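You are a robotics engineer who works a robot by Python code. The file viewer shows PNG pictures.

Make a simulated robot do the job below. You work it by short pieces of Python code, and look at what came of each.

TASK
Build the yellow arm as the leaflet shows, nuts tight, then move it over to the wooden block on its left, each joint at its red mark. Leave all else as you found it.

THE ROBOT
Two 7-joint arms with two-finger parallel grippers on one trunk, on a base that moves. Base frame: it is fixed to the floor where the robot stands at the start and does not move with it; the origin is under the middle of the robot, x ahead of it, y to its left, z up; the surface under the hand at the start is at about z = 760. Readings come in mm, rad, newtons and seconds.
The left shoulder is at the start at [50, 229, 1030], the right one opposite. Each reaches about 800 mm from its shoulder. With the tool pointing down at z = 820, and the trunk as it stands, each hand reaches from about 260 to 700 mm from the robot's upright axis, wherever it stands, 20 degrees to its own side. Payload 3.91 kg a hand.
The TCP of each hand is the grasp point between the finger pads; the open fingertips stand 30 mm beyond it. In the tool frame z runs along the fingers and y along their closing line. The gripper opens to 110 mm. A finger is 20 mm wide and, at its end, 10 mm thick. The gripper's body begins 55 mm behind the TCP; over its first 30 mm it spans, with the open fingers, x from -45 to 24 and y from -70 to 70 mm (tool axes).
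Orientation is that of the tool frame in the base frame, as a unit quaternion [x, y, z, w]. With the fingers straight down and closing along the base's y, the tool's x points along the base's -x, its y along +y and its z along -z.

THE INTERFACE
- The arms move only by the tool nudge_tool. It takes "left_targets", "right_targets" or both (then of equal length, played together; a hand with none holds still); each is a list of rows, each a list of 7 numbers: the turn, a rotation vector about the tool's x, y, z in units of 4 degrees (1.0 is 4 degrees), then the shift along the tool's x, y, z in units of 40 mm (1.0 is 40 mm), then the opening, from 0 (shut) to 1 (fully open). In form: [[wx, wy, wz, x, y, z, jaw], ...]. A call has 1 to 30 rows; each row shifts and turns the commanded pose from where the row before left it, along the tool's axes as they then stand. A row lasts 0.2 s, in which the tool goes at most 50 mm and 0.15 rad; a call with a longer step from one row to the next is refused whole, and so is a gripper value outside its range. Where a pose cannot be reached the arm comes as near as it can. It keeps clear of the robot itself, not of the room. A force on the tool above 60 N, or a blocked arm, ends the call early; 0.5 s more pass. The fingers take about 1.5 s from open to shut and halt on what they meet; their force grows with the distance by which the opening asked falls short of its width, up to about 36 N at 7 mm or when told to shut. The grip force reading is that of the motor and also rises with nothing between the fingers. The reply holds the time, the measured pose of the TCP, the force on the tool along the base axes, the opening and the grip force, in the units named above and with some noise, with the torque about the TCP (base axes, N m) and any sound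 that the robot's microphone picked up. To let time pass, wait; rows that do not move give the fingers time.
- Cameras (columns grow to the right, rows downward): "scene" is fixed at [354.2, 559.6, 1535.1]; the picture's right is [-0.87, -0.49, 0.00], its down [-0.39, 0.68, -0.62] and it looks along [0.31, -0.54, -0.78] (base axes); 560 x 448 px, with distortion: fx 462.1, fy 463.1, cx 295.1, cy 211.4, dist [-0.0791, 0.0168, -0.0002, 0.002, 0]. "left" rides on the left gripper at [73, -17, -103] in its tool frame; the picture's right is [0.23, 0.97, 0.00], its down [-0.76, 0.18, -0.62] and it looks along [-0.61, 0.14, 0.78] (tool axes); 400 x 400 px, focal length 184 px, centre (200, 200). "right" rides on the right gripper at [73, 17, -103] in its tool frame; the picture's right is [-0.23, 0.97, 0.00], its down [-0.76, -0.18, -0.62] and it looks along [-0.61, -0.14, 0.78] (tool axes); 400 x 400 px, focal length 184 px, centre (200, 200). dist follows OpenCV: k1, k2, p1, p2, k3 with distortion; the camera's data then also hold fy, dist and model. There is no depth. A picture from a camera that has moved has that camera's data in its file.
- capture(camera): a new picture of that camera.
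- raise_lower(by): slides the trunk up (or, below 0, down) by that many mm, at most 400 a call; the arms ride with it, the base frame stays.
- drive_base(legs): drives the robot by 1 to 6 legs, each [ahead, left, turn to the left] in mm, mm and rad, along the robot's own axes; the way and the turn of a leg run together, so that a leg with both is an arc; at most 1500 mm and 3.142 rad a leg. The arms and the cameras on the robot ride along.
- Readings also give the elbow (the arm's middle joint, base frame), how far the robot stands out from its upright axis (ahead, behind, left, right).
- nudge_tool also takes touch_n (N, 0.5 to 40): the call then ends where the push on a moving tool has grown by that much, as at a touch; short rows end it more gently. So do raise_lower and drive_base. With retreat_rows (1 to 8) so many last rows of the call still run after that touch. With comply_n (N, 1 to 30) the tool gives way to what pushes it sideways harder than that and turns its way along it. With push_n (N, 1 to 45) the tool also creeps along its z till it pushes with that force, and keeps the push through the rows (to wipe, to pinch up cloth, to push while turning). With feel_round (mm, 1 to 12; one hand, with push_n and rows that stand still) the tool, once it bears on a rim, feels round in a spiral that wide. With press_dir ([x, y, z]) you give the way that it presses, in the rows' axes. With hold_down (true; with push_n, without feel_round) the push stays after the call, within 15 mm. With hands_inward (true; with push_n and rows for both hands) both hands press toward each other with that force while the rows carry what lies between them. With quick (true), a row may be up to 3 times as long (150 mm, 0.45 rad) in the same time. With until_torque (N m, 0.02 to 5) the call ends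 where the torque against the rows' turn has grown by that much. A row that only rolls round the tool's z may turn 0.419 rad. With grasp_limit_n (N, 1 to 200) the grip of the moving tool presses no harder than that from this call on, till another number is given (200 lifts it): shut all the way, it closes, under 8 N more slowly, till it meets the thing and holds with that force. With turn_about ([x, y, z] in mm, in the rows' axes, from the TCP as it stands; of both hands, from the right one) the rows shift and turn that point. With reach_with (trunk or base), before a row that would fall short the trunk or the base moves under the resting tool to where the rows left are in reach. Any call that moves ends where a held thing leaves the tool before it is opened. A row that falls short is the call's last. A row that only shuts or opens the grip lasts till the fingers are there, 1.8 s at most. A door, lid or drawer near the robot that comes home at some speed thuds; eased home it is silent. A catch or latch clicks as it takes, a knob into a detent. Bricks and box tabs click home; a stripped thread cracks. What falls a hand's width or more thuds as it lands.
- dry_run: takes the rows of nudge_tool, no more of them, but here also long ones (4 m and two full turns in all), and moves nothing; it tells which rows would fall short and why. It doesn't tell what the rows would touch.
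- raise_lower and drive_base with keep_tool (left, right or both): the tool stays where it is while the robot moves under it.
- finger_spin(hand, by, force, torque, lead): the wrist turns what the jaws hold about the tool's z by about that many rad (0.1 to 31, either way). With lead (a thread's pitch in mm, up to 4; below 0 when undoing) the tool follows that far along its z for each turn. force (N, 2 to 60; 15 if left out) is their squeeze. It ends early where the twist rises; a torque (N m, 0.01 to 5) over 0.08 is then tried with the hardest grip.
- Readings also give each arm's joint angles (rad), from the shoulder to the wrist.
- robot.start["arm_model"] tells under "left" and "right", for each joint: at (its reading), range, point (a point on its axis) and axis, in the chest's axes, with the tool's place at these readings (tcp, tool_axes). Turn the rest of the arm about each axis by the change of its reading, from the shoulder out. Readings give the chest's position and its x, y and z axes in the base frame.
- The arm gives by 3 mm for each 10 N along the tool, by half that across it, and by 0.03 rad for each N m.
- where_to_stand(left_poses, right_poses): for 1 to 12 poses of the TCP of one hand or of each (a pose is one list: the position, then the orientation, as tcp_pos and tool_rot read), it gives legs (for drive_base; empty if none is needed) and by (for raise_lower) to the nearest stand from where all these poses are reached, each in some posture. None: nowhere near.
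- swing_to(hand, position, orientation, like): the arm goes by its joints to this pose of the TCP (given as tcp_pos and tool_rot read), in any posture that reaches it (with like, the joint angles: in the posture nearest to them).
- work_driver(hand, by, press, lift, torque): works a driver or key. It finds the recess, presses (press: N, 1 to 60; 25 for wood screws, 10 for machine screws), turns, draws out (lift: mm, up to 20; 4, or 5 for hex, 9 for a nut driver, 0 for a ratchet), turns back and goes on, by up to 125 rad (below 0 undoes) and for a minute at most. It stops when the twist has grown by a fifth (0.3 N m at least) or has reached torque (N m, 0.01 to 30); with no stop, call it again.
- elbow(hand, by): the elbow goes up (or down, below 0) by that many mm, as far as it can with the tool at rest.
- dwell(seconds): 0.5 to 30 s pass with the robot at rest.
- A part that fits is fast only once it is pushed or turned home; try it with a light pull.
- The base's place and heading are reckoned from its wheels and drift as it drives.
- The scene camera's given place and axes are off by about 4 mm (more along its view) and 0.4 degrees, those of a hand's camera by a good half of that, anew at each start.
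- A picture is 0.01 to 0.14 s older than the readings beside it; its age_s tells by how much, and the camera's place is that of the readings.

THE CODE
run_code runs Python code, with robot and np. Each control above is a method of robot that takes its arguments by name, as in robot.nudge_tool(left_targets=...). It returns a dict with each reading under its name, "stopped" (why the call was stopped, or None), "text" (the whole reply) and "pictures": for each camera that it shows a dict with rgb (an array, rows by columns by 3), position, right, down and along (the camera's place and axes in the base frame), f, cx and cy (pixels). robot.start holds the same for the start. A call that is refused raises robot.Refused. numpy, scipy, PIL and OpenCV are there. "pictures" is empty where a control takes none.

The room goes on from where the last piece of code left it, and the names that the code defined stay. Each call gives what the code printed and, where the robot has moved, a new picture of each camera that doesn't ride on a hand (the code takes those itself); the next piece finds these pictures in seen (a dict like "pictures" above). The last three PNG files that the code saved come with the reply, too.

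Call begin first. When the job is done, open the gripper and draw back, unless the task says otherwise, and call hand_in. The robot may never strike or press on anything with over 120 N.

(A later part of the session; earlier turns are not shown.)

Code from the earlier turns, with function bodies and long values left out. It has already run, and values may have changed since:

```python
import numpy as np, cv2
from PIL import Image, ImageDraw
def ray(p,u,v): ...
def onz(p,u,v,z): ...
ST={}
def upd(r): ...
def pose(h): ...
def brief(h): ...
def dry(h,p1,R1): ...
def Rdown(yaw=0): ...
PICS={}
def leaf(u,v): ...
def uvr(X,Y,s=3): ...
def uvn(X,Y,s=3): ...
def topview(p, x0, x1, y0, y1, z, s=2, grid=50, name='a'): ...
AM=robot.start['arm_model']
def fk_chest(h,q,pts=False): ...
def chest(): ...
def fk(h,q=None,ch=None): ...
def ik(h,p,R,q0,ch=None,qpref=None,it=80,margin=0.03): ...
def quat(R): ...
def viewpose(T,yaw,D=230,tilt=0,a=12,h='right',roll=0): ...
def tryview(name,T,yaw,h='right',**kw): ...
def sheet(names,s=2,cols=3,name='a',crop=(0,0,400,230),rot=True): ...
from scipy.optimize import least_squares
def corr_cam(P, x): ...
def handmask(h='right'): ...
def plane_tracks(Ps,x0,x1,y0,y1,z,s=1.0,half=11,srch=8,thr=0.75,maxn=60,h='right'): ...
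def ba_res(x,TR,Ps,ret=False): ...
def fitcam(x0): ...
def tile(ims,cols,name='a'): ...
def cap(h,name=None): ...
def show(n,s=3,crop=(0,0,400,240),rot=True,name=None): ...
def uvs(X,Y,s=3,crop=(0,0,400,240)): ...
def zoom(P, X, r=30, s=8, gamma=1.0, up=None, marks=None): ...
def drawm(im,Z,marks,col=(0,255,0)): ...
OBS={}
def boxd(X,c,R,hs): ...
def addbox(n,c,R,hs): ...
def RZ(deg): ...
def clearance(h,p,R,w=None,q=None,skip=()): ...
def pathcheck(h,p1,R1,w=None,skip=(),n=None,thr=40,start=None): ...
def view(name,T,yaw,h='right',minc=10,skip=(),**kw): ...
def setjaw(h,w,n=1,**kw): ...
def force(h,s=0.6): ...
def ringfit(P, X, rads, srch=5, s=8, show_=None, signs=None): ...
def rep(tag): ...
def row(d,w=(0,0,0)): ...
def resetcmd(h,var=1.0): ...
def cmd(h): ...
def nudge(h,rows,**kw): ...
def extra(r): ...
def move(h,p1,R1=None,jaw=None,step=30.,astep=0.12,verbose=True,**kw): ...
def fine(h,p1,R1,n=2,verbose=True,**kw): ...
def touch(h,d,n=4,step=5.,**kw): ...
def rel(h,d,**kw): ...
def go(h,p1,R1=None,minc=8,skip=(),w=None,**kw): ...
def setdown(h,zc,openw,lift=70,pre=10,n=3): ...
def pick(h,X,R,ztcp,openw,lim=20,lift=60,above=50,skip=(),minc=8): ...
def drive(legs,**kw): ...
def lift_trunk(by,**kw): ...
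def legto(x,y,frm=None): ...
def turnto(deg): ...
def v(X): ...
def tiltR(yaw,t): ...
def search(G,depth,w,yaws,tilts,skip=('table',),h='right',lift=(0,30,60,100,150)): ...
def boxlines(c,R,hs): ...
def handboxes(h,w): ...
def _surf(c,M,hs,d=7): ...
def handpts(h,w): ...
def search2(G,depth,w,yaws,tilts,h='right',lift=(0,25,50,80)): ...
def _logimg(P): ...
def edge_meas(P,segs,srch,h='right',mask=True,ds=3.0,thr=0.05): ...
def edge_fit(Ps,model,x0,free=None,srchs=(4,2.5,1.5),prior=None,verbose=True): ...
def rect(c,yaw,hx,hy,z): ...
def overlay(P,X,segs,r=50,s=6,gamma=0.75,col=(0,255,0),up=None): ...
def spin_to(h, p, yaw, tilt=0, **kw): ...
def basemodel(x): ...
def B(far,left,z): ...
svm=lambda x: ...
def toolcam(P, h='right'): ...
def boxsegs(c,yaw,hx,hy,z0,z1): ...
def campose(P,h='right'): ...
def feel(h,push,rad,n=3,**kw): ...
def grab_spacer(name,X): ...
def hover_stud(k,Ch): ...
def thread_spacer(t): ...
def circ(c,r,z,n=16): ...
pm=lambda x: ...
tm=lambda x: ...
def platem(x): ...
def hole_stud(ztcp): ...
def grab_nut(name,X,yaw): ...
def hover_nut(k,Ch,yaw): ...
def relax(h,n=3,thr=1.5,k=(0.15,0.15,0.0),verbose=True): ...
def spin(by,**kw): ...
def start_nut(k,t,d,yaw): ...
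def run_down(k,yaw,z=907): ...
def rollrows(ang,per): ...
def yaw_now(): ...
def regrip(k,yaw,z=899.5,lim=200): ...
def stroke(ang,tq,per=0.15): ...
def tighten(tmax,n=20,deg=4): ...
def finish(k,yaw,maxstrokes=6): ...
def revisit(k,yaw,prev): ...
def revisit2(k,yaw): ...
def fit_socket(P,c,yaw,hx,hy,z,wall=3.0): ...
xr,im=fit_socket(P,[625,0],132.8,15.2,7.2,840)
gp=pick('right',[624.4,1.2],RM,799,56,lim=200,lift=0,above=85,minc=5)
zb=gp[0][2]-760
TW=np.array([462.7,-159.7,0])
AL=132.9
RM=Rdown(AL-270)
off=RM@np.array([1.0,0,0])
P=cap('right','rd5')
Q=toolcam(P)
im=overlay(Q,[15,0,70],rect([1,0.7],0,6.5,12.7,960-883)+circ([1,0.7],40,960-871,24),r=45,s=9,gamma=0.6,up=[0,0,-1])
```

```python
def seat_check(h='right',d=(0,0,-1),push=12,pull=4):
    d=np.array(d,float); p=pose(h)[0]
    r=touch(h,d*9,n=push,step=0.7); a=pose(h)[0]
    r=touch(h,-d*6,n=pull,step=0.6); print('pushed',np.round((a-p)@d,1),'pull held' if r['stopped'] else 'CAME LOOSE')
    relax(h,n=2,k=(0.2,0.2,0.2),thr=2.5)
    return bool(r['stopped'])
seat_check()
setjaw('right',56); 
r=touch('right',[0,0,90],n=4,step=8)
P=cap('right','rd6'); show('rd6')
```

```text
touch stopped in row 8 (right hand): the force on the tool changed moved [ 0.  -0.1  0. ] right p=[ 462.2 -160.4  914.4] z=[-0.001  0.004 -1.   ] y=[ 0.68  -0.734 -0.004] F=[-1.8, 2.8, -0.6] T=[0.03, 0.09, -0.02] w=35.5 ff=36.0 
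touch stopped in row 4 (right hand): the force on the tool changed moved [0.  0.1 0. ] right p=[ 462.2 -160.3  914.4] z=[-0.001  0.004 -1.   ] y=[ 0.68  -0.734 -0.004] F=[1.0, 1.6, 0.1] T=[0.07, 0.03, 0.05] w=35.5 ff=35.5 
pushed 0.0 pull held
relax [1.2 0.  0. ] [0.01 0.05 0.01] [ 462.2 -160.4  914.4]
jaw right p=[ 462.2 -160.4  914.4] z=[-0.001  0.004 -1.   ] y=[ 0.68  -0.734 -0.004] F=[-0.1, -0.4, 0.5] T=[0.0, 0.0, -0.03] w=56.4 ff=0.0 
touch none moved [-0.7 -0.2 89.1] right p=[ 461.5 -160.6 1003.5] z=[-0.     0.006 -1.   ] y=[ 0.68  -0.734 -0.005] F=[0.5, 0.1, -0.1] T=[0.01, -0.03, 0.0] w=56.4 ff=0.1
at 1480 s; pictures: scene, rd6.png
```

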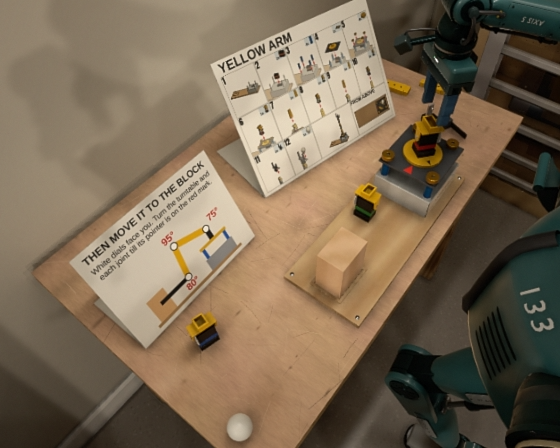

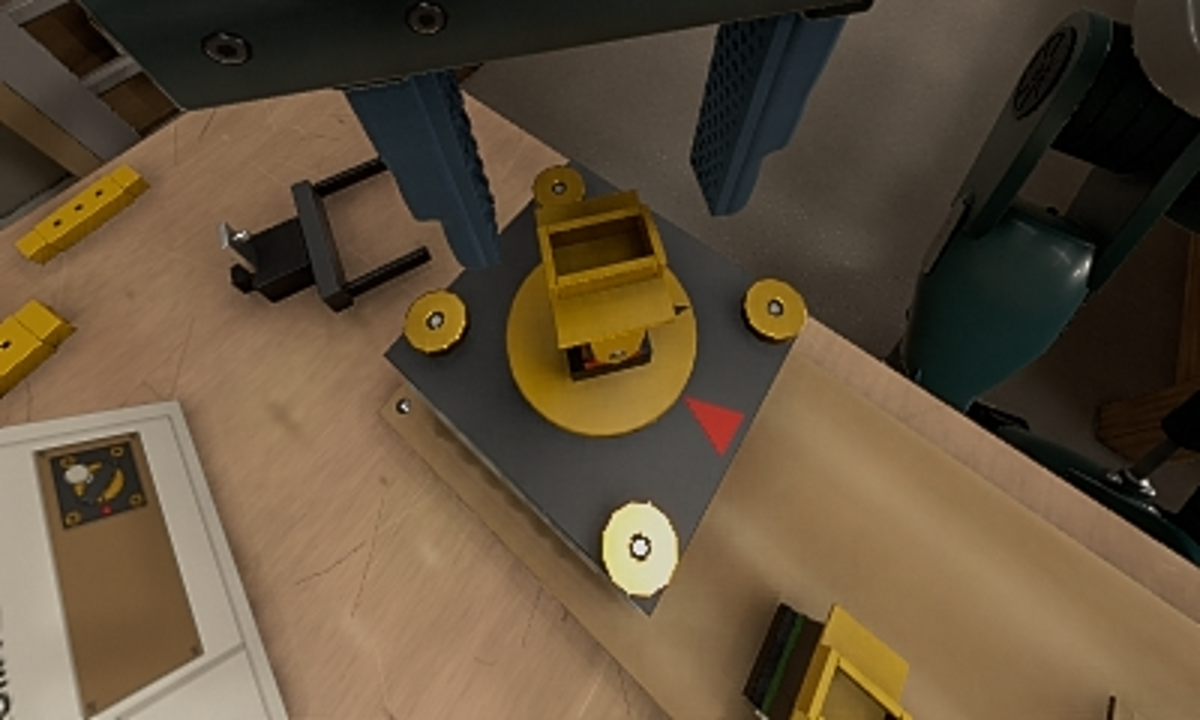

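```python
addbox('tower',TW+[0,0,914],RZ(AL),[19,24,41])
go('right',[560,0,1000],Rdown(-90),jaw=40/110,verbose=False)
OBS.pop('blue')
go('right',[635,345,960],Rdown(-22),verbose=False)
go('right',[643,355,900],Rdown(-22),verbose=False); upd(robot.dwell(seconds=0.5))
P=cap('right','bl3')
xr,im=fit_socket(P,[647,357],-22,7.2,8.2,840); im.save('a.png')
xr,im=fit_socket(P,[647,357],-22,8.2,7.2,840); im.save('b.png')
```

```text
fit [646.39 354.48 -20.43] n 41 med 0.24
fit [647.39 355.69 -22.75] n 47 med 0.19
at 1487 s; pictures: scene, a.png, b.png
```

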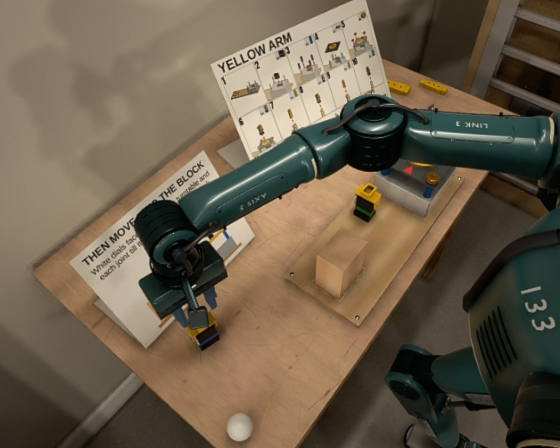

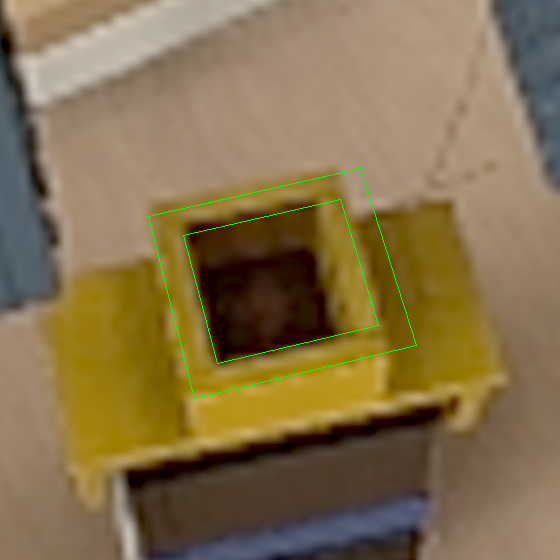

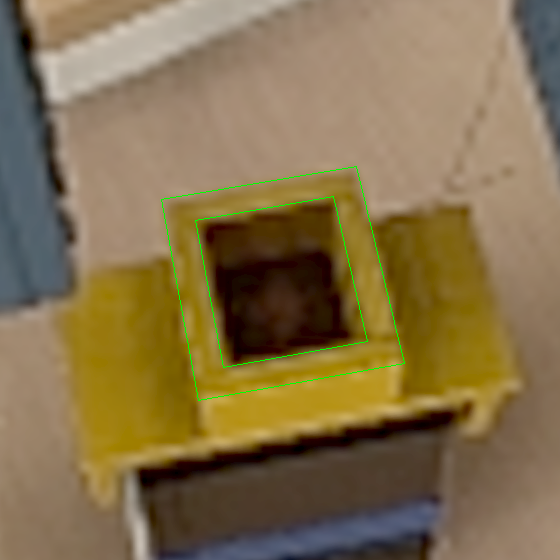

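```python
gp=pick('right',xr,Rdown(-22.3),860,40,lim=25,lift=130,above=35)
go('right',[630,100,1000],Rdown(-120),verbose=False)
go('right',[618,-85,990],Rdown(-227.1))
setdown('right',860,44,lift=110)
addbox('blue',[618,-85,800],RZ(133),[12,24,40])
go('right',[600,150,980],Rdown(-140),verbose=False,jaw=1.0)
go('right',[540,400,950],Rdown(-70),verbose=False)
view('ba1',[512,452,785],-90,D=200,a=14)
view('ba2',[512,452,780],70-0,D=200,a=25,tilt=40) 
show('ba1')
```

```text
touch none moved [ -0.6  -0.9 -32.4] right p=[647.2 353.6 860.4] z=[ 0.001 -0.004 -1.   ] y=[ 0.381  0.925 -0.004] F=[0.5, 0.3, 1.1] T=[0.03, -0.01, 0.0] w=40.1 ff=0.2 
fine right p=[648.1 353.5 861.2] z=[-0.005  0.003 -1.   ] y=[0.381 0.925 0.001] F=[0.3, -0.1, 0.0] T=[0.01, 0.0, 0.0] w=40.1 ff=0.0 err [ 0.7 -2.2  1.2] 0.37
jaw right p=[647.8 353.5 861.1] z=[-0.005  0.003 -1.   ] y=[0.381 0.925 0.001] F=[0.4, -0.5, 0.2] T=[-0.03, 0.02, -0.02] w=19.8 ff=24.1 
right p=[647.6 354.6 991.4] z=[-0.005  0.003 -1.   ] y=[0.381 0.925 0.001] F=[0.3, -0.5, -0.7] T=[-0.02, 0.0, 0.01] w=19.8 ff=24.3 err [ 0.2 -1.1  1.4] 0.37 
right p=[618.7 -85.7 991.4] z=[ 0.002  0.006 -1.   ] y=[-0.729 -0.685 -0.006] F=[0.1, 0.8, -1.4] T=[0.02, 0.04, 0.0] w=19.8 ff=23.6 err [ 0.7 -0.7  1.4] 0.47 
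touch stopped in row 9 (right hand): the force on the tool changed moved [-0.9 -1.1 -9.2] right p=[618.  -85.3 860.7] z=[ 0.002  0.004 -1.   ] y=[-0.735 -0.678 -0.004] F=[0.3, -0.1, 0.5] T=[-0.05, 0.02, 0.03] w=19.8 ff=24.1 
jaw right p=[618.  -85.3 860.6] z=[ 0.002  0.004 -1.   ] y=[-0.735 -0.678 -0.004] F=[0.0, -0.4, -0.4] T=[0.02, -0.02, 0.01] w=43.8 ff=0.0 
right p=[619.8 -86.7 969.8] z=[ 0.004  0.005 -1.   ] y=[-0.735 -0.678 -0.006] F=[0.2, 0.1, -0.6] T=[-0.02, -0.01, -0.01] w=43.8 ff=0.1 err [ 1.8 -1.4 -0.9] 0.32 
ba1 right p=[495.  428.  874.1] z=[-0.003 -0.003 -1.   ] y=[ 1.    -0.003 -0.003] F=[0.4, -0.3, -0.4] T=[0.01, -0.03, 0.02] w=109.4 ff=0.1
ba2 right p=[508.4 391.3 831.8] z=[ 0.218  0.606 -0.765] y=[-0.939  0.343  0.004] F=[0.4, 1.2, -0.2] T=[-0.01, 0.0, -0.04] w=109.4 ff=0.0
at 1521 s; pictures: scene, ba1.png
```

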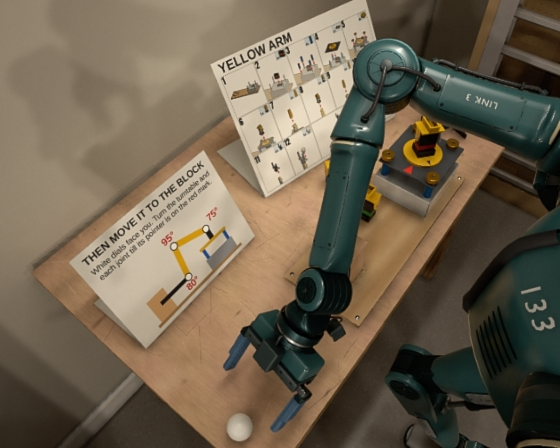

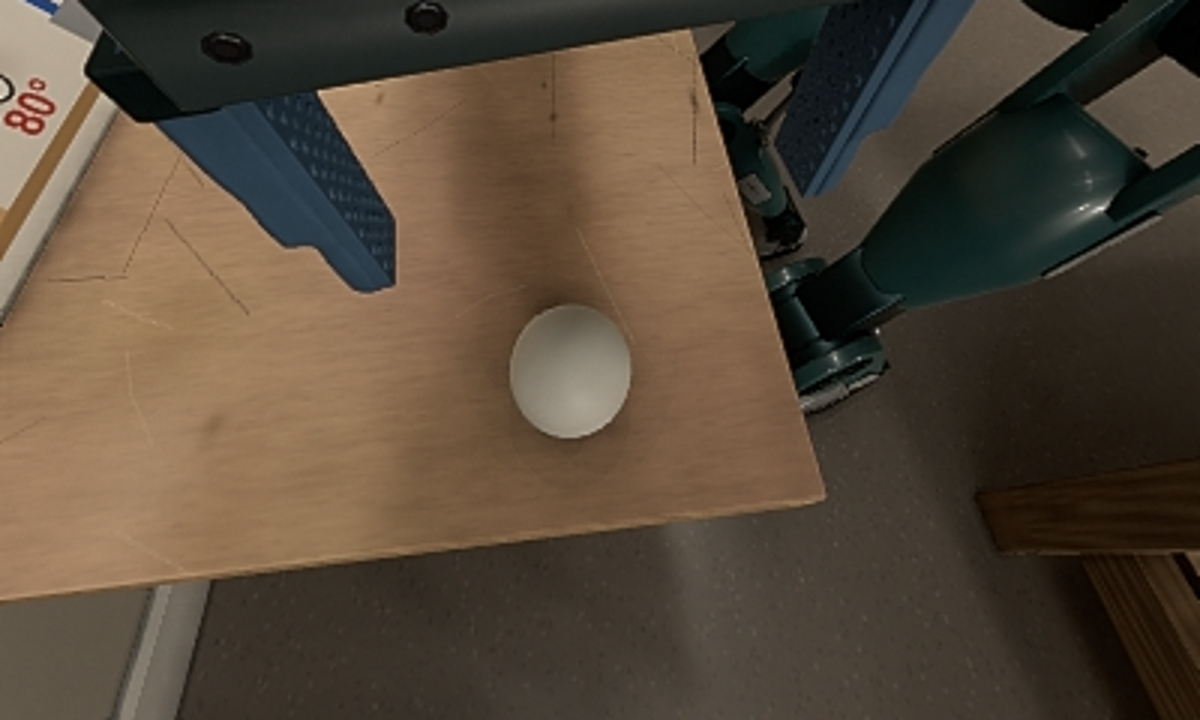

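```python
def sphere_sil(P,C,r,n=24):
    C=np.array(C,float); d=C-P['position']; D=np.linalg.norm(d); d/=D
    e1=np.cross(d,[0.3,0.2,0.9]); e1/=np.linalg.norm(e1); e2=np.cross(d,e1)
    c=C-d*r*r/D; rr=r*np.sqrt(1-(r/D)**2)*1.005
    Pp=[c+rr*(np.cos(t)*e1+np.sin(t)*e2) for t in np.linspace(0,2*np.pi,n+1)]
    return [(Pp[i],Pp[i+1]) for i in range(n)]
rs=[]
c0=onz(PICS['ba1'],*uvs(571,371),790); print(c0)
x1=edge_fit([PICS['ba1']],lambda x:sphere_sil(PICS['ba1'],[x[0],x[1],790],x[2]),[c0[0],c0[1],19])
im,Z=zoom(PICS['ba2'],[x1[0],x1[1],782],r=36,s=11,gamma=0.7); drawm(im,Z,[list(a) for a in sphere_sil(PICS['ba2'],[x1[0],x1[1],790],x1[2])+circ(x1,9,760,12)]); im.save('a.png')
```

```text
[511.573 453.137 790.   ]
fit [511.52 452.29  19.23] n 51 med 0.05
at 1521 s; pictures: a.png
```

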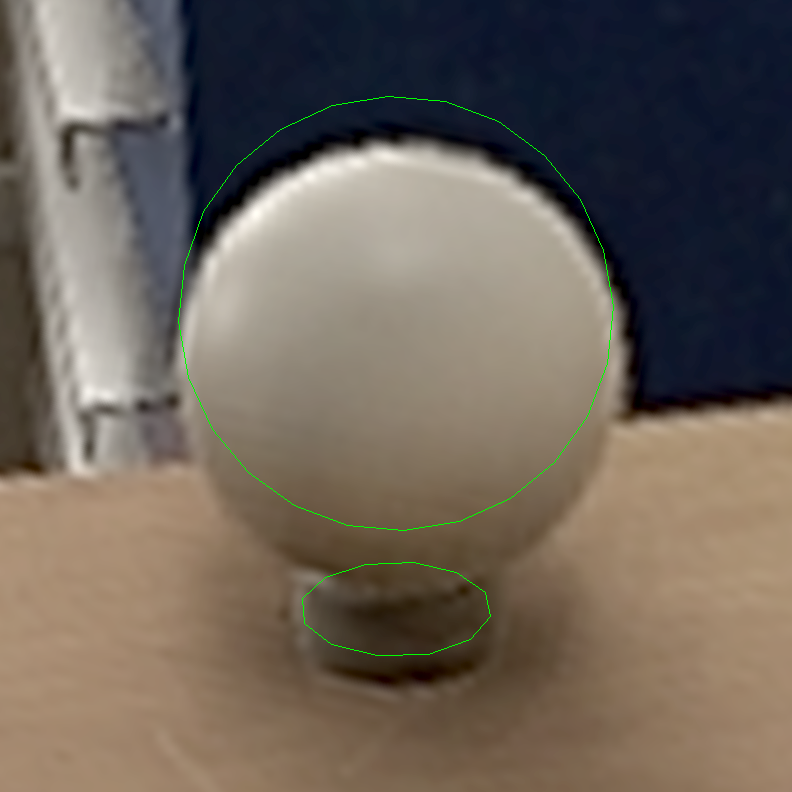

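```python
import os, inspect
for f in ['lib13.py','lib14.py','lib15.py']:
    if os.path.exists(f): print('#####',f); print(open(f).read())
for k,v in OBS.items(): print(k,v[0],v[2], round(np.degrees(np.arctan2(v[1][1,0],v[1][0,0])),1))
```

```text
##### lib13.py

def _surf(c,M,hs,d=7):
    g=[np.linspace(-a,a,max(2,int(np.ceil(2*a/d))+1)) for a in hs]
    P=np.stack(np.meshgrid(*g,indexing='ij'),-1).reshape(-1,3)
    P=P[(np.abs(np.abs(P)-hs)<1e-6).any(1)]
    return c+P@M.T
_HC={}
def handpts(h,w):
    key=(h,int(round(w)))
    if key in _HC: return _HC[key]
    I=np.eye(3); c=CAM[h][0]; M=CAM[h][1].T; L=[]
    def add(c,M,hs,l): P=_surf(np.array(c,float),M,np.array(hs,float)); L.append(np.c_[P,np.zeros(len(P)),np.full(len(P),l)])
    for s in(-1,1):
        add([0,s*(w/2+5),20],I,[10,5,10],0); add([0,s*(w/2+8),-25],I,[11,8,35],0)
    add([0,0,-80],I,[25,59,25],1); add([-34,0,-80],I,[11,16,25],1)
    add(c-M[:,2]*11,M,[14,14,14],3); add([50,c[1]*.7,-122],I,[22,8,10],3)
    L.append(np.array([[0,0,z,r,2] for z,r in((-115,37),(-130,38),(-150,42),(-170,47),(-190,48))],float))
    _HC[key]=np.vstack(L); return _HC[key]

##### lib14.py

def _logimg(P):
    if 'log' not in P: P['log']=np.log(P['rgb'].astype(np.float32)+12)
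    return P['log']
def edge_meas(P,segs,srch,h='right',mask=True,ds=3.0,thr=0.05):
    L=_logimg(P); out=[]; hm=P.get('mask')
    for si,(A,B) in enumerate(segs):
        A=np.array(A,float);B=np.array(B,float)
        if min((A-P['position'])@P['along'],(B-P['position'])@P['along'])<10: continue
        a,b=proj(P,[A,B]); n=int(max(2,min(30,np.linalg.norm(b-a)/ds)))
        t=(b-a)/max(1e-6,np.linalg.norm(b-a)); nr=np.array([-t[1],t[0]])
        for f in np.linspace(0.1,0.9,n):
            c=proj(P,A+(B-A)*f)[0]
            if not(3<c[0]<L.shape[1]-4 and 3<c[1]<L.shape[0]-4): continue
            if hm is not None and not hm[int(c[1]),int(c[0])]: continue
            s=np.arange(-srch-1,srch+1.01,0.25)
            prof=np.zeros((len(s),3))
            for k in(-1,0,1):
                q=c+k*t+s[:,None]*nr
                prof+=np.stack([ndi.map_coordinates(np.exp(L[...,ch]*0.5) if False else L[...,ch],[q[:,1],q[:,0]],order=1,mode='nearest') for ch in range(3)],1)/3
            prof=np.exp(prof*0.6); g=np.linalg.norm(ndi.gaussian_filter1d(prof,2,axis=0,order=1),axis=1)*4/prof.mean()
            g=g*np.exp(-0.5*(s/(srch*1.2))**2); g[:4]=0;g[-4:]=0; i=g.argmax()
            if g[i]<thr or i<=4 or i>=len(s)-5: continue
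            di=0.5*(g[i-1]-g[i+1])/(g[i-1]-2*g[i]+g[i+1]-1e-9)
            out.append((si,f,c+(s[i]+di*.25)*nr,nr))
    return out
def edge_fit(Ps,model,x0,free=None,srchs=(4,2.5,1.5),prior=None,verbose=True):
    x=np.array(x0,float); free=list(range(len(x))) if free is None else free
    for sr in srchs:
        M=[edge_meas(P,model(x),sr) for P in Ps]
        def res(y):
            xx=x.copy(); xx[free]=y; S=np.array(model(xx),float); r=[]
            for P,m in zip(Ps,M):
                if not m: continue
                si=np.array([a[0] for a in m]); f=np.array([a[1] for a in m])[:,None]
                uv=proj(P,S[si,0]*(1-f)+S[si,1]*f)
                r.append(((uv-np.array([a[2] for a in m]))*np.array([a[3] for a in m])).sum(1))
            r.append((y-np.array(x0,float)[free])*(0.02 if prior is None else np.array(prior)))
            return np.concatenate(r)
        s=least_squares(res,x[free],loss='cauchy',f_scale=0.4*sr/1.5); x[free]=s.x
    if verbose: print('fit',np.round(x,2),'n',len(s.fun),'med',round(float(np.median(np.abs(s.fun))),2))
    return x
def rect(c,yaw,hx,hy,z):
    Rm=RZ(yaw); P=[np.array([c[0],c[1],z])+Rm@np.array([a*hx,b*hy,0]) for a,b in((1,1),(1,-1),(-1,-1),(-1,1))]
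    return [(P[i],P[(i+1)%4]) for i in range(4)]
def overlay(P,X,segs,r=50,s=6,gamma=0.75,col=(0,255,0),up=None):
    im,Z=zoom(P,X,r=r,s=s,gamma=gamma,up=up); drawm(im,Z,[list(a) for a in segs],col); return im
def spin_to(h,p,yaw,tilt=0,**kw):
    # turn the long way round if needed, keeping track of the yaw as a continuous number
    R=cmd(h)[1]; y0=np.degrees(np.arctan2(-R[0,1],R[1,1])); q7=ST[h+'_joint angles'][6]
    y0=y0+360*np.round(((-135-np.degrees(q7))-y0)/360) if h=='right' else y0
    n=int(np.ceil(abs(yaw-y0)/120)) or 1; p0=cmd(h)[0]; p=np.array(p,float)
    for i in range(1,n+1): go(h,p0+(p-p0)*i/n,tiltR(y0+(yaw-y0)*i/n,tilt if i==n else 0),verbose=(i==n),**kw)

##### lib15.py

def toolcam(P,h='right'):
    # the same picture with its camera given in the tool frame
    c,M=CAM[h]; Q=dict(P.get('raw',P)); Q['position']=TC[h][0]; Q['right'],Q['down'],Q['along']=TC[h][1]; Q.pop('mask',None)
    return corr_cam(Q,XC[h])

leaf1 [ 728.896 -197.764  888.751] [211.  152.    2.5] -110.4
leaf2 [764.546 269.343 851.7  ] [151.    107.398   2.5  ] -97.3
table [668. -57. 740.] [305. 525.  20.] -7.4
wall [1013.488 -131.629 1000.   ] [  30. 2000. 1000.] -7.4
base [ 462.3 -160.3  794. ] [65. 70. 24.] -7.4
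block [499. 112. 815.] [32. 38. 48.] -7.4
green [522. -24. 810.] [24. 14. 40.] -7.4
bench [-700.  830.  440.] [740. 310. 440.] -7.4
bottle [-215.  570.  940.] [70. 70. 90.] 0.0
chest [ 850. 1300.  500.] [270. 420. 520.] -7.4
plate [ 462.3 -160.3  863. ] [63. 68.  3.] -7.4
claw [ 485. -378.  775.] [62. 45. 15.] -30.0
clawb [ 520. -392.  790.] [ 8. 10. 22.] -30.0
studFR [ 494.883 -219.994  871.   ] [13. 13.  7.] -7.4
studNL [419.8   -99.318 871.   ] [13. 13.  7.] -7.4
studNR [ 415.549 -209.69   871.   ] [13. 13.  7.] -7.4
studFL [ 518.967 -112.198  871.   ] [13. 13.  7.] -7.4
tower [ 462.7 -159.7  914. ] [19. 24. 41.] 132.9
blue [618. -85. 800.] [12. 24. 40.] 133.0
at 1521 s; pictures: none, as the robot has not moved
```

```python
print(list(PICS)[-8:]); print(brief('right'), ST['right_joint angles'], AM['right']['range'])
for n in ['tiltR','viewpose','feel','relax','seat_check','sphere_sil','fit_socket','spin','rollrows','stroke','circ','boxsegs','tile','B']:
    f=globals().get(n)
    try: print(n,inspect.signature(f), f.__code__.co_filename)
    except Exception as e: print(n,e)
P=cap('right','ballnow'); im,Z=zoom(P,[511.5,453,782],r=45,s=8,gamma=0.7); im.save('a.png')
S=robot.capture(camera='scene')['pictures']['scene']; Image.fromarray(S['rgb']).resize((1120,896),Image.BICUBIC).save('b.png')
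show('ballnow',name='c')
```

```text
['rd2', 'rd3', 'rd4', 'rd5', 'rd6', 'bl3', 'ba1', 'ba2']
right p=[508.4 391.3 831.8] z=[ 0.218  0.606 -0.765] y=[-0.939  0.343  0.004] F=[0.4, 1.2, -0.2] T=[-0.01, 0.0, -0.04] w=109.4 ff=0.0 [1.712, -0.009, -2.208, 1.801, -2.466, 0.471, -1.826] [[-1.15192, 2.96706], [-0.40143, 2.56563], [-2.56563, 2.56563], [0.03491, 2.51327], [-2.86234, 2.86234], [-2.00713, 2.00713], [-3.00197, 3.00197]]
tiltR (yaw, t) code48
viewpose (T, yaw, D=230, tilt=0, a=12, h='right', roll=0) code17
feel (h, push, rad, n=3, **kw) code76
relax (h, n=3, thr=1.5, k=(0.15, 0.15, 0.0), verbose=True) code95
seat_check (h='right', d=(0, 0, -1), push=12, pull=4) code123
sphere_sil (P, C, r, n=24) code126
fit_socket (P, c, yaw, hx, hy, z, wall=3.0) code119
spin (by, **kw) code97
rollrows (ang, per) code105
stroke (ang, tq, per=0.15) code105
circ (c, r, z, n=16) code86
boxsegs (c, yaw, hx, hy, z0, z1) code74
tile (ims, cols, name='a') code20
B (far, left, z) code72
at 1521 s; pictures: a.png, b.png, c.png
```

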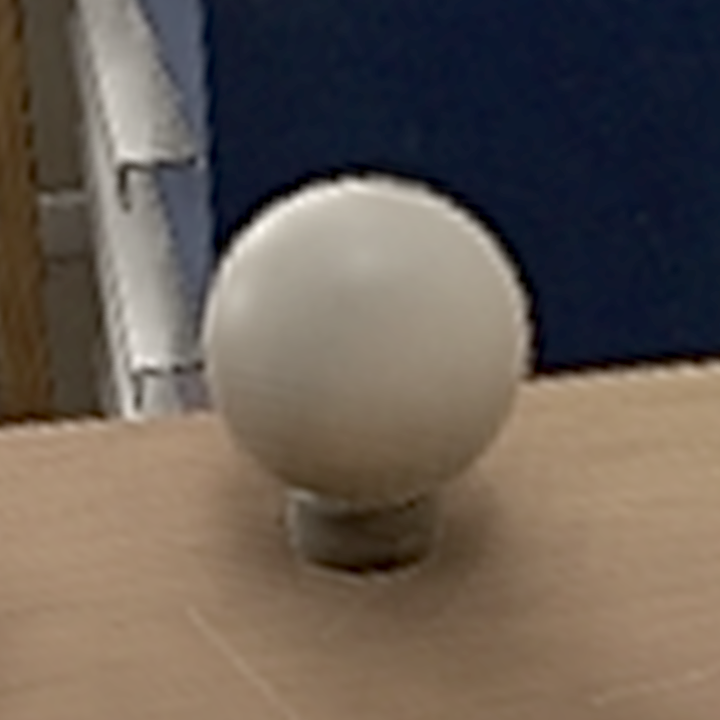

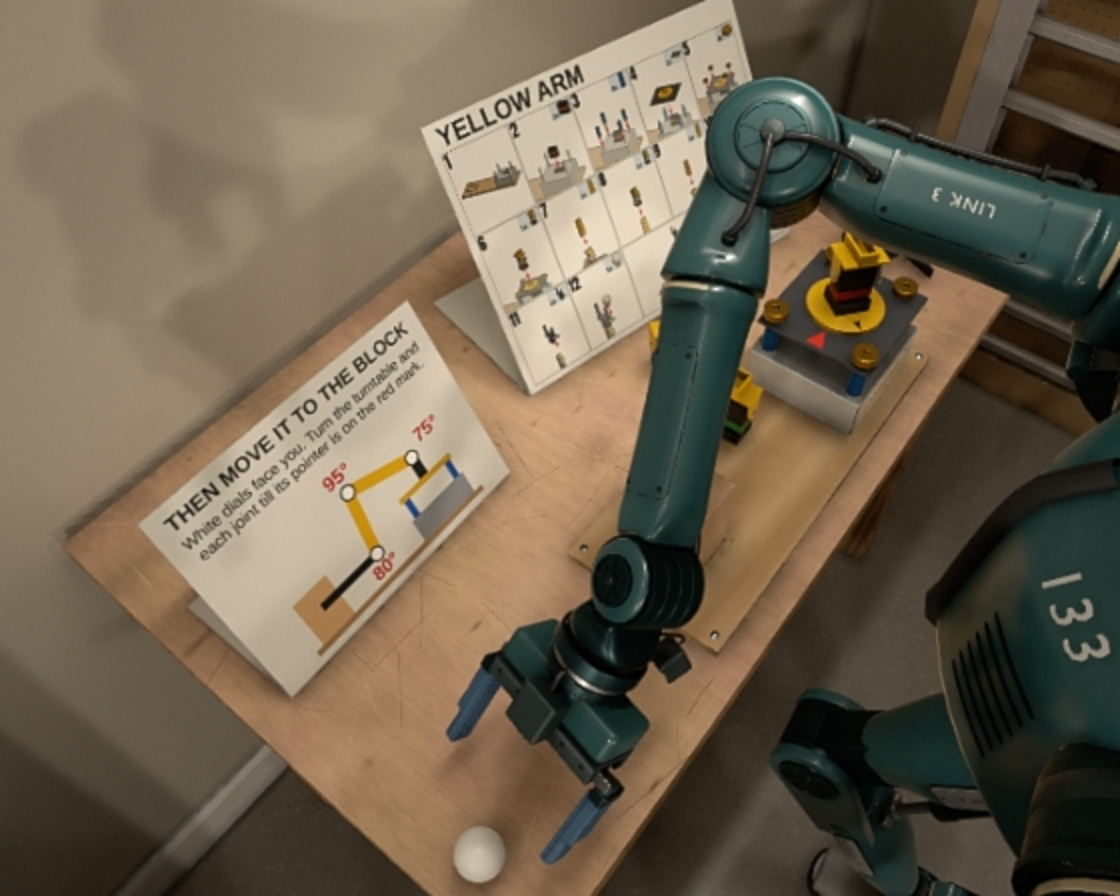

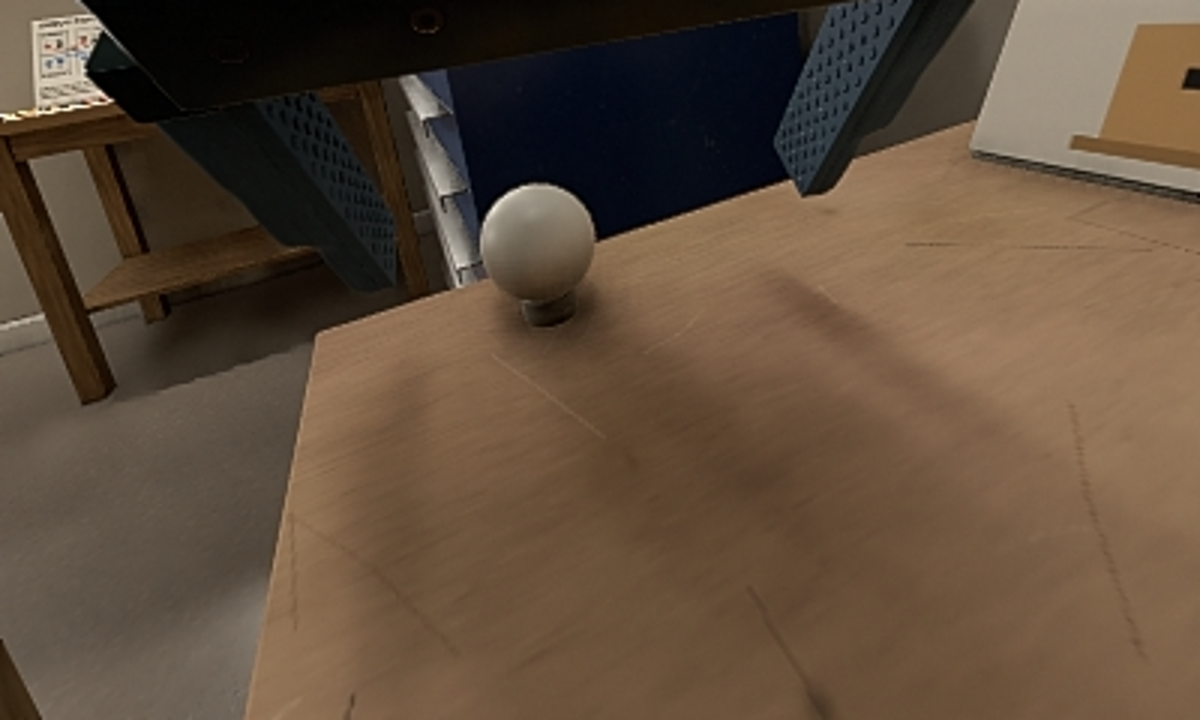

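```python
for n in ['ba1','ba2','ballnow']: print(n,PICS[n]['position'])
def ballfit(Ps,C0,r0):
    x=np.r_[C0,r0].astype(float)
    for sr in(4,2.5,1.5):
        M=[edge_meas(P,sphere_sil(P,x[:3],x[3]),sr) for P in Ps]
        def res(y):
            out=[]
            for P,m in zip(Ps,M):
                for a in m:
                    o,d=ray(P,*a[2]); v=y[:3]-o; out.append(np.linalg.norm(v-d*(v@d))-y[3])
            return np.r_[out,0.02*(y-np.r_[C0,r0])]
        s=least_squares(res,x,loss='cauchy',f_scale=0.4); x=s.x
    print('ball',np.round(x,2),len(s.fun),np.median(np.abs(s.fun))); return x
xball=ballfit([PICS['ba1'],PICS['ba2'],PICS['ballnow']],[511.5,453,786],20)
ims=[overlay(PICS[n],xball[:3],sphere_sil(PICS[n],xball[:3],xball[3])+circ(xball[:2],9,760),r=40,s=6) for n in('ba1','ba2')]
tile(ims,2,'a')
```

```text
ba1 [512.623 500.326 977.958]
ba2 [451.785 279.527 863.702]
ballnow [451.785 279.527 863.702]
ball [511.48 451.04 785.23  19.87] 146 0.06565135380179576
at 1521 s; pictures: a.png
```

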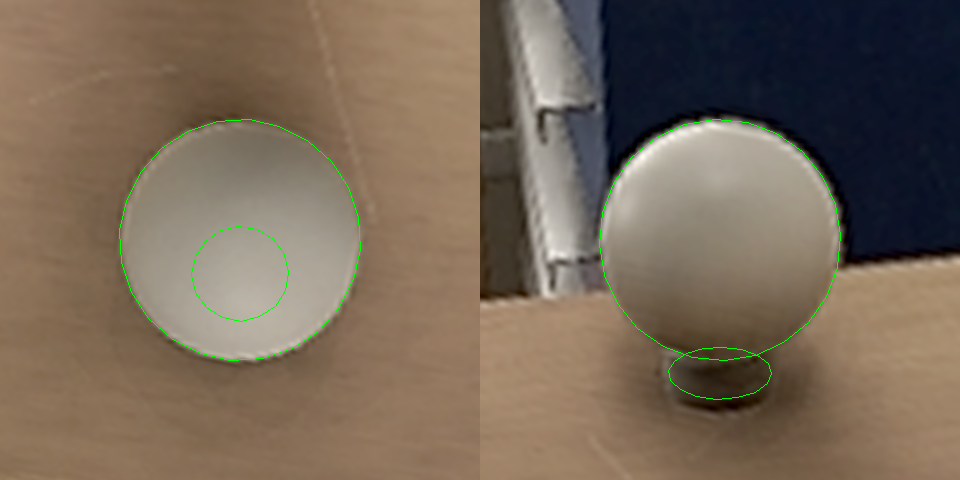

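```python
h='right'
rel(h,[0,0,50])
for yaw in (30,10,0,-20,-40):
    print(yaw, dry(h,[511.5,451,860],Rdown(yaw))[:120])
    print('   ',dry(h,[511.5,451,800],Rdown(yaw))[:120])
```

```text
right p=[509.  389.1 883.2] z=[ 0.215  0.605 -0.767] y=[-0.94   0.34   0.005] F=[0.0, -0.2, 0.2] T=[0.02, -0.04, 0.0] w=109.4 ff=0.0 err [ 1.1 -1.7  0.9] 0.28 
30 every row is in reach
    every row is in reach
10 every row is in reach
    every row is in reach
0 every row is in reach
    every row is in reach
-20 every row is in reach
    every row is in reach
-40 every row is in reach
    every row is in reach
at 1522 s; pictures: scene
```

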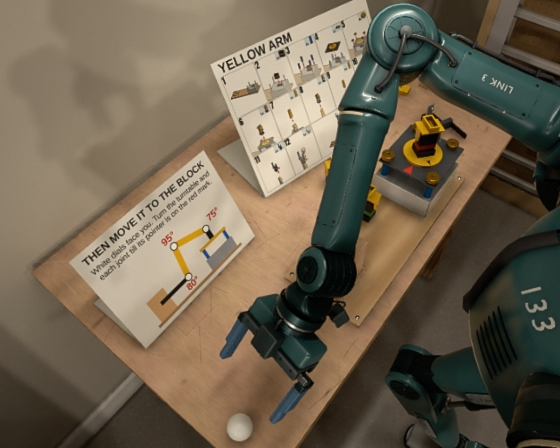

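```python
R=Rdown(0)
go(h,[511.5,451,855],R,jaw=64/110); fine(h,[511.5,451,855],R); upd(robot.dwell(seconds=0.5))
P=cap(h,'ba3')
xb2=ballfit([PICS['ba1'],PICS['ba2'],P],xball[:3],19.9)
xb3=ballfit([P],xball[:3],19.9)
im=overlay(P,xb2[:3],sphere_sil(P,xb2[:3],xb2[3])+circ(xb2[:2],9,760),r=50,s=6); im.save('a.png')
# in tool frame
Q=toolcam(P); p,Rm=cmd(h); xt=ballfit([Q],Rm.T@(xb2[:3]-p),19.9)
```

```text
right p=[513.  451.5 854.5] z=[-0.002  0.    -1.   ] y=[0. 1. 0.] F=[0.3, 0.2, -0.2] T=[-0.02, -0.04, -0.01] w=63.9 ff=0.1 err [ 1.5  0.5 -0.5] 0.11 
fine right p=[513.  451.4 854.7] z=[ 0.  0. -1.] y=[-0.002  1.     0.   ] F=[-0.5, 0.1, 0.9] T=[-0.03, 0.02, 0.0] w=63.9 ff=0.1 err [ 1.5  0.4 -0.3] 0.11
ball [511.33 451.02 785.09  19.86] 148 0.1751525347583751
ball [508.93 451.42 788.25  19.51] 52 0.06455421532047012
ball [ 2.92  0.26 66.53 19.63] 52 0.06502049902490313
at 1526 s; pictures: scene, a.png
```

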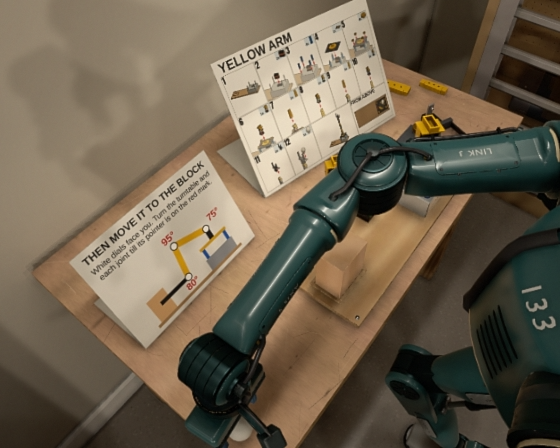

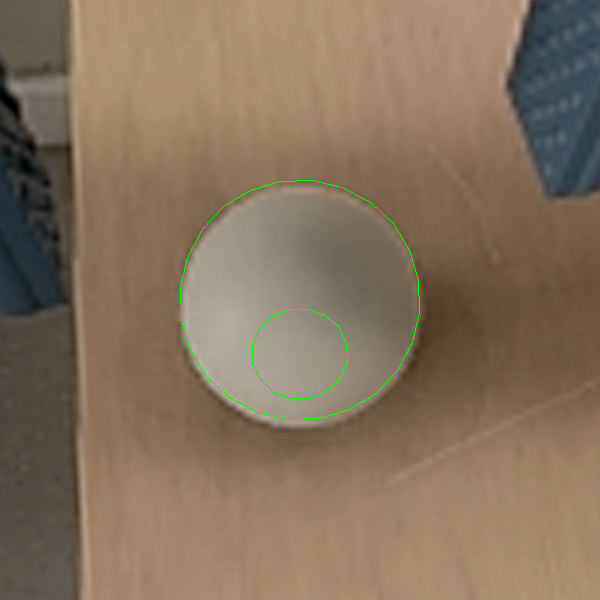

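```python
pick(h,[510.3,450.7],R,798,64,lim=12,lift=60,above=40)
P=cap(h,'ba4'); Q=toolcam(P); xt=ballfit([Q],[0,0,11],20)
show('ba4',crop=(0,60,400,300),name='a')
```

```text
touch none moved [ -0.1   0.  -38.6] right p=[511.3 451.2 798.5] z=[ 0.  0. -1.] y=[-0.002  1.     0.   ] F=[0.4, -0.3, -0.7] T=[-0.02, 0.01, 0.01] w=63.9 ff=0.0 
fine right p=[511.3 451.2 798.5] z=[ 0.  0. -1.] y=[-0.002  1.     0.   ] F=[0.4, -0.3, -0.7] T=[-0.02, 0.01, 0.01] w=63.9 ff=0.0 err [1.  0.5 0.5] 0.11
jaw right p=[511.2 451.2 798.2] z=[ 0.  0. -1.] y=[-0.002  1.     0.   ] F=[0.3, -0.4, 0.0] T=[0.01, -0.02, 0.03] w=38.5 ff=9.6 
right p=[511.6 449.6 857.2] z=[-0.002 -0.    -1.   ] y=[-0.002  1.     0.   ] F=[0.3, -0.6, -0.2] T=[0.01, 0.01, 0.01] w=38.5 ff=9.6 err [ 1.1 -1.2 -0.9] 0.14 
ball [ 63.39  14.77 -87.15   2.85] 32 0.040414395617115684
at 1532 s; pictures: scene, a.png
```

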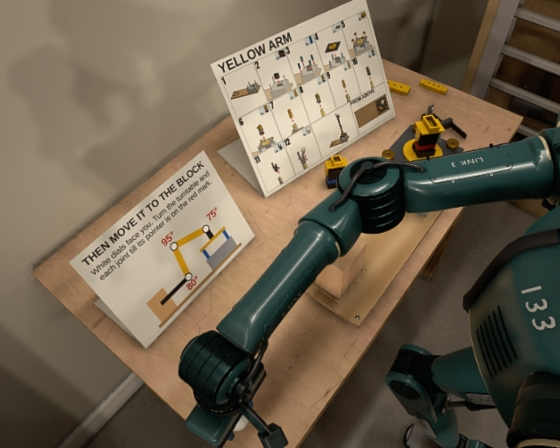

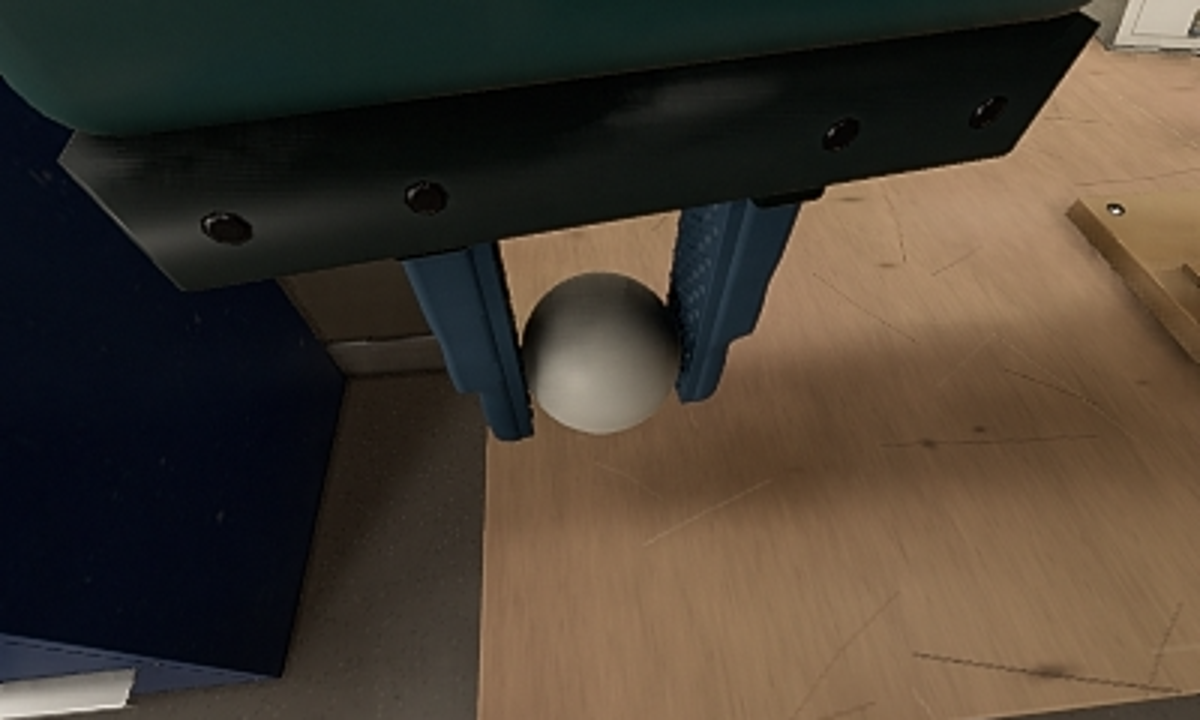

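```python
go(h,[511,451,930],R)
go(h,[520,300,945],R)
print(ST['robot x, y, heading'],ST['left_tcp_pos'])
drive([legto(80,-40),turnto(0)])
print(brief(h)); print(brief('left')); print(ST['right_joint angles'],ST['chest position'])
```

```text
right p=[510.8 448.4 929.3] z=[-0.002 -0.    -1.   ] y=[-0.002  1.     0.   ] F=[0.3, -1.0, -0.8] T=[-0.03, 0.02, -0.01] w=38.5 ff=9.9 err [-0.2 -2.6 -0.7] 0.16 
right p=[522.8 297.6 943.6] z=[-0.002  0.006 -1.   ] y=[-0.004  1.     0.006] F=[0.8, 0.3, 0.6] T=[-0.02, 0.0, 0.0] w=38.5 ff=8.9 err [ 2.8 -2.4 -1.4] 0.43 
[135.2, 232.9, 0.048] [388.7, 718.9, 1021.7]
drive None [84.4, -35.5, 0.003] [434.0, 295.0, 591.0, 298.0] 
right p=[471.   11.8 942.9] z=[-0.002  0.002 -1.   ] y=[0.042 0.999 0.002] F=[1.2, -0.6, -0.4] T=[-0.01, -0.01, 0.03] w=38.5 ff=10.1
left p=[ 358.1  438.6 1021.9] z=[-0.002  0.003 -1.   ] y=[-0.922  0.387  0.003] F=[-0.7, 1.1, -0.1] T=[0.02, -0.02, 0.02] w=109.9 ff=0.1
[1.445, 0.124, -1.419, 1.679, -1.679, 1.716, -1.559] [84.7, -38.1, 1127.4]
at 1539 s; pictures: scene
```

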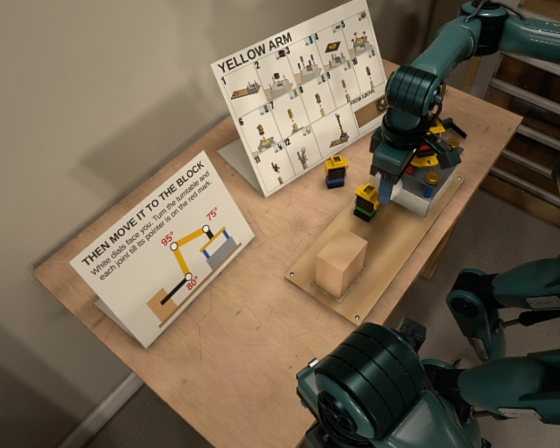

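```python
R=Rdown(-7)
go(h,[440,8,900],R)
P=cap(h,'ba5'); topview(P,380,560,-80,100,770,s=4,grid=20,name='a')
go(h,[440,8,830],R,step=20); fine(h,[440,8,820],R)
r=touch(h,[0,0,-18],n=1.5,step=1.0)
print(force(h))
```

```text
right p=[438.6   9.3 898.5] z=[ 0.002  0.004 -1.   ] y=[0.124 0.992 0.004] F=[0.3, -0.4, 0.9] T=[0.0, 0.0, 0.02] w=38.5 ff=9.9 err [-1.4  1.3 -1.5] 0.28 
right p=[439.9   6.8 831.9] z=[ 0.     0.002 -1.   ] y=[0.122 0.993 0.002] F=[-0.3, 0.2, -0.1] T=[0.02, 0.01, 0.02] w=38.5 ff=9.7 err [-0.1 -1.2  1.9] 0.11 
   near {'block': (26, 'body', np.float64(1.0)), 'green': (39, 'body', np.float64(1.0)), 'studNL': (38, 'body', np.float64(1.0)), 'tower': (27, 'forearm', np.float64(1.0))}
fine right p=[439.7   7.7 820.2] z=[-0.004  0.    -1.   ] y=[ 0.122  0.993 -0.   ] F=[0.2, 0.1, -0.6] T=[0.01, 0.01, 0.01] w=38.5 ff=9.9 err [-0.3 -0.3  0.2] 0.23
touch stopped in row 13 (right hand): the force on the tool change moved [  0.4   0.  -10.4] right p=[440.1   7.7 809.8] z=[-0.002  0.    -1.   ] y=[ 0.122  0.993 -0.   ] F=[0.6, 0.3, -0.2] T=[0.0, 0.02, 0.01] w=38.5 ff=10.0 
(array([0.6, 0.4, 0.6]), array([ 0.  ,  0.01, -0.01]))
at 1545 s; pictures: scene, a.png
```

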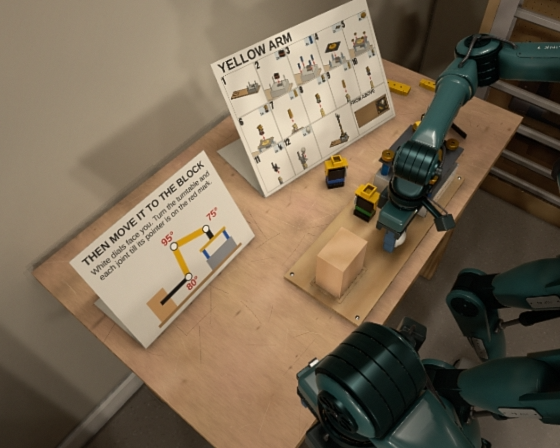

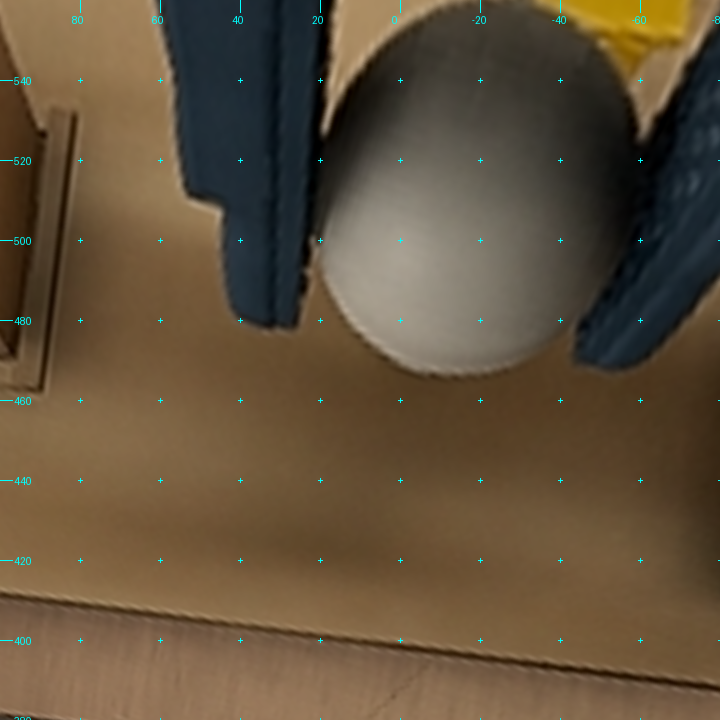

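```python
rel(h,[0,0,-0.8]); print(force(h))
f,_=force(h)
if f[2]<0.8: rel(h,[0,0,-0.6]); print(force(h))
setjaw(h,44); upd(robot.dwell(seconds=0.5)); setjaw(h,60)
rel(h,[0,0,70],step=12)
P=cap(h,'ba6'); show('ba6',name='a')
addbox('ball',[440,8,794],np.eye(3),[20,20,24])
```

```text
right p=[440.1   7.7 809.8] z=[-0.002  0.    -1.   ] y=[ 0.122  0.993 -0.   ] F=[0.1, 0.2, -0.4] T=[-0.02, 0.02, 0.01] w=38.5 ff=9.2 err [0.  0.  0.8] 0.05 
(array([0.5, 0.3, 0.8]), array([ 0.05, -0.01,  0.02]))
jaw right p=[440.1   7.7 809.8] z=[-0.002  0.    -1.   ] y=[ 0.122  0.993 -0.   ] F=[1.1, -0.5, -0.2] T=[0.0, -0.01, -0.01] w=43.3 ff=0.1 
jaw right p=[440.1   7.7 809.8] z=[-0.002  0.    -1.   ] y=[ 0.122  0.993 -0.   ] F=[-0.2, 0.0, -0.3] T=[0.02, -0.01, -0.01] w=59.4 ff=0.1 
right p=[441.6   9.  878.8] z=[-0.002  0.    -1.   ] y=[ 0.122  0.993 -0.   ] F=[0.5, 0.4, -0.3] T=[0.0, 0.01, -0.02] w=59.4 ff=0.1 err [ 1.5  1.3 -0.2] 0.05
at 1550 s; pictures: scene, a.png
```

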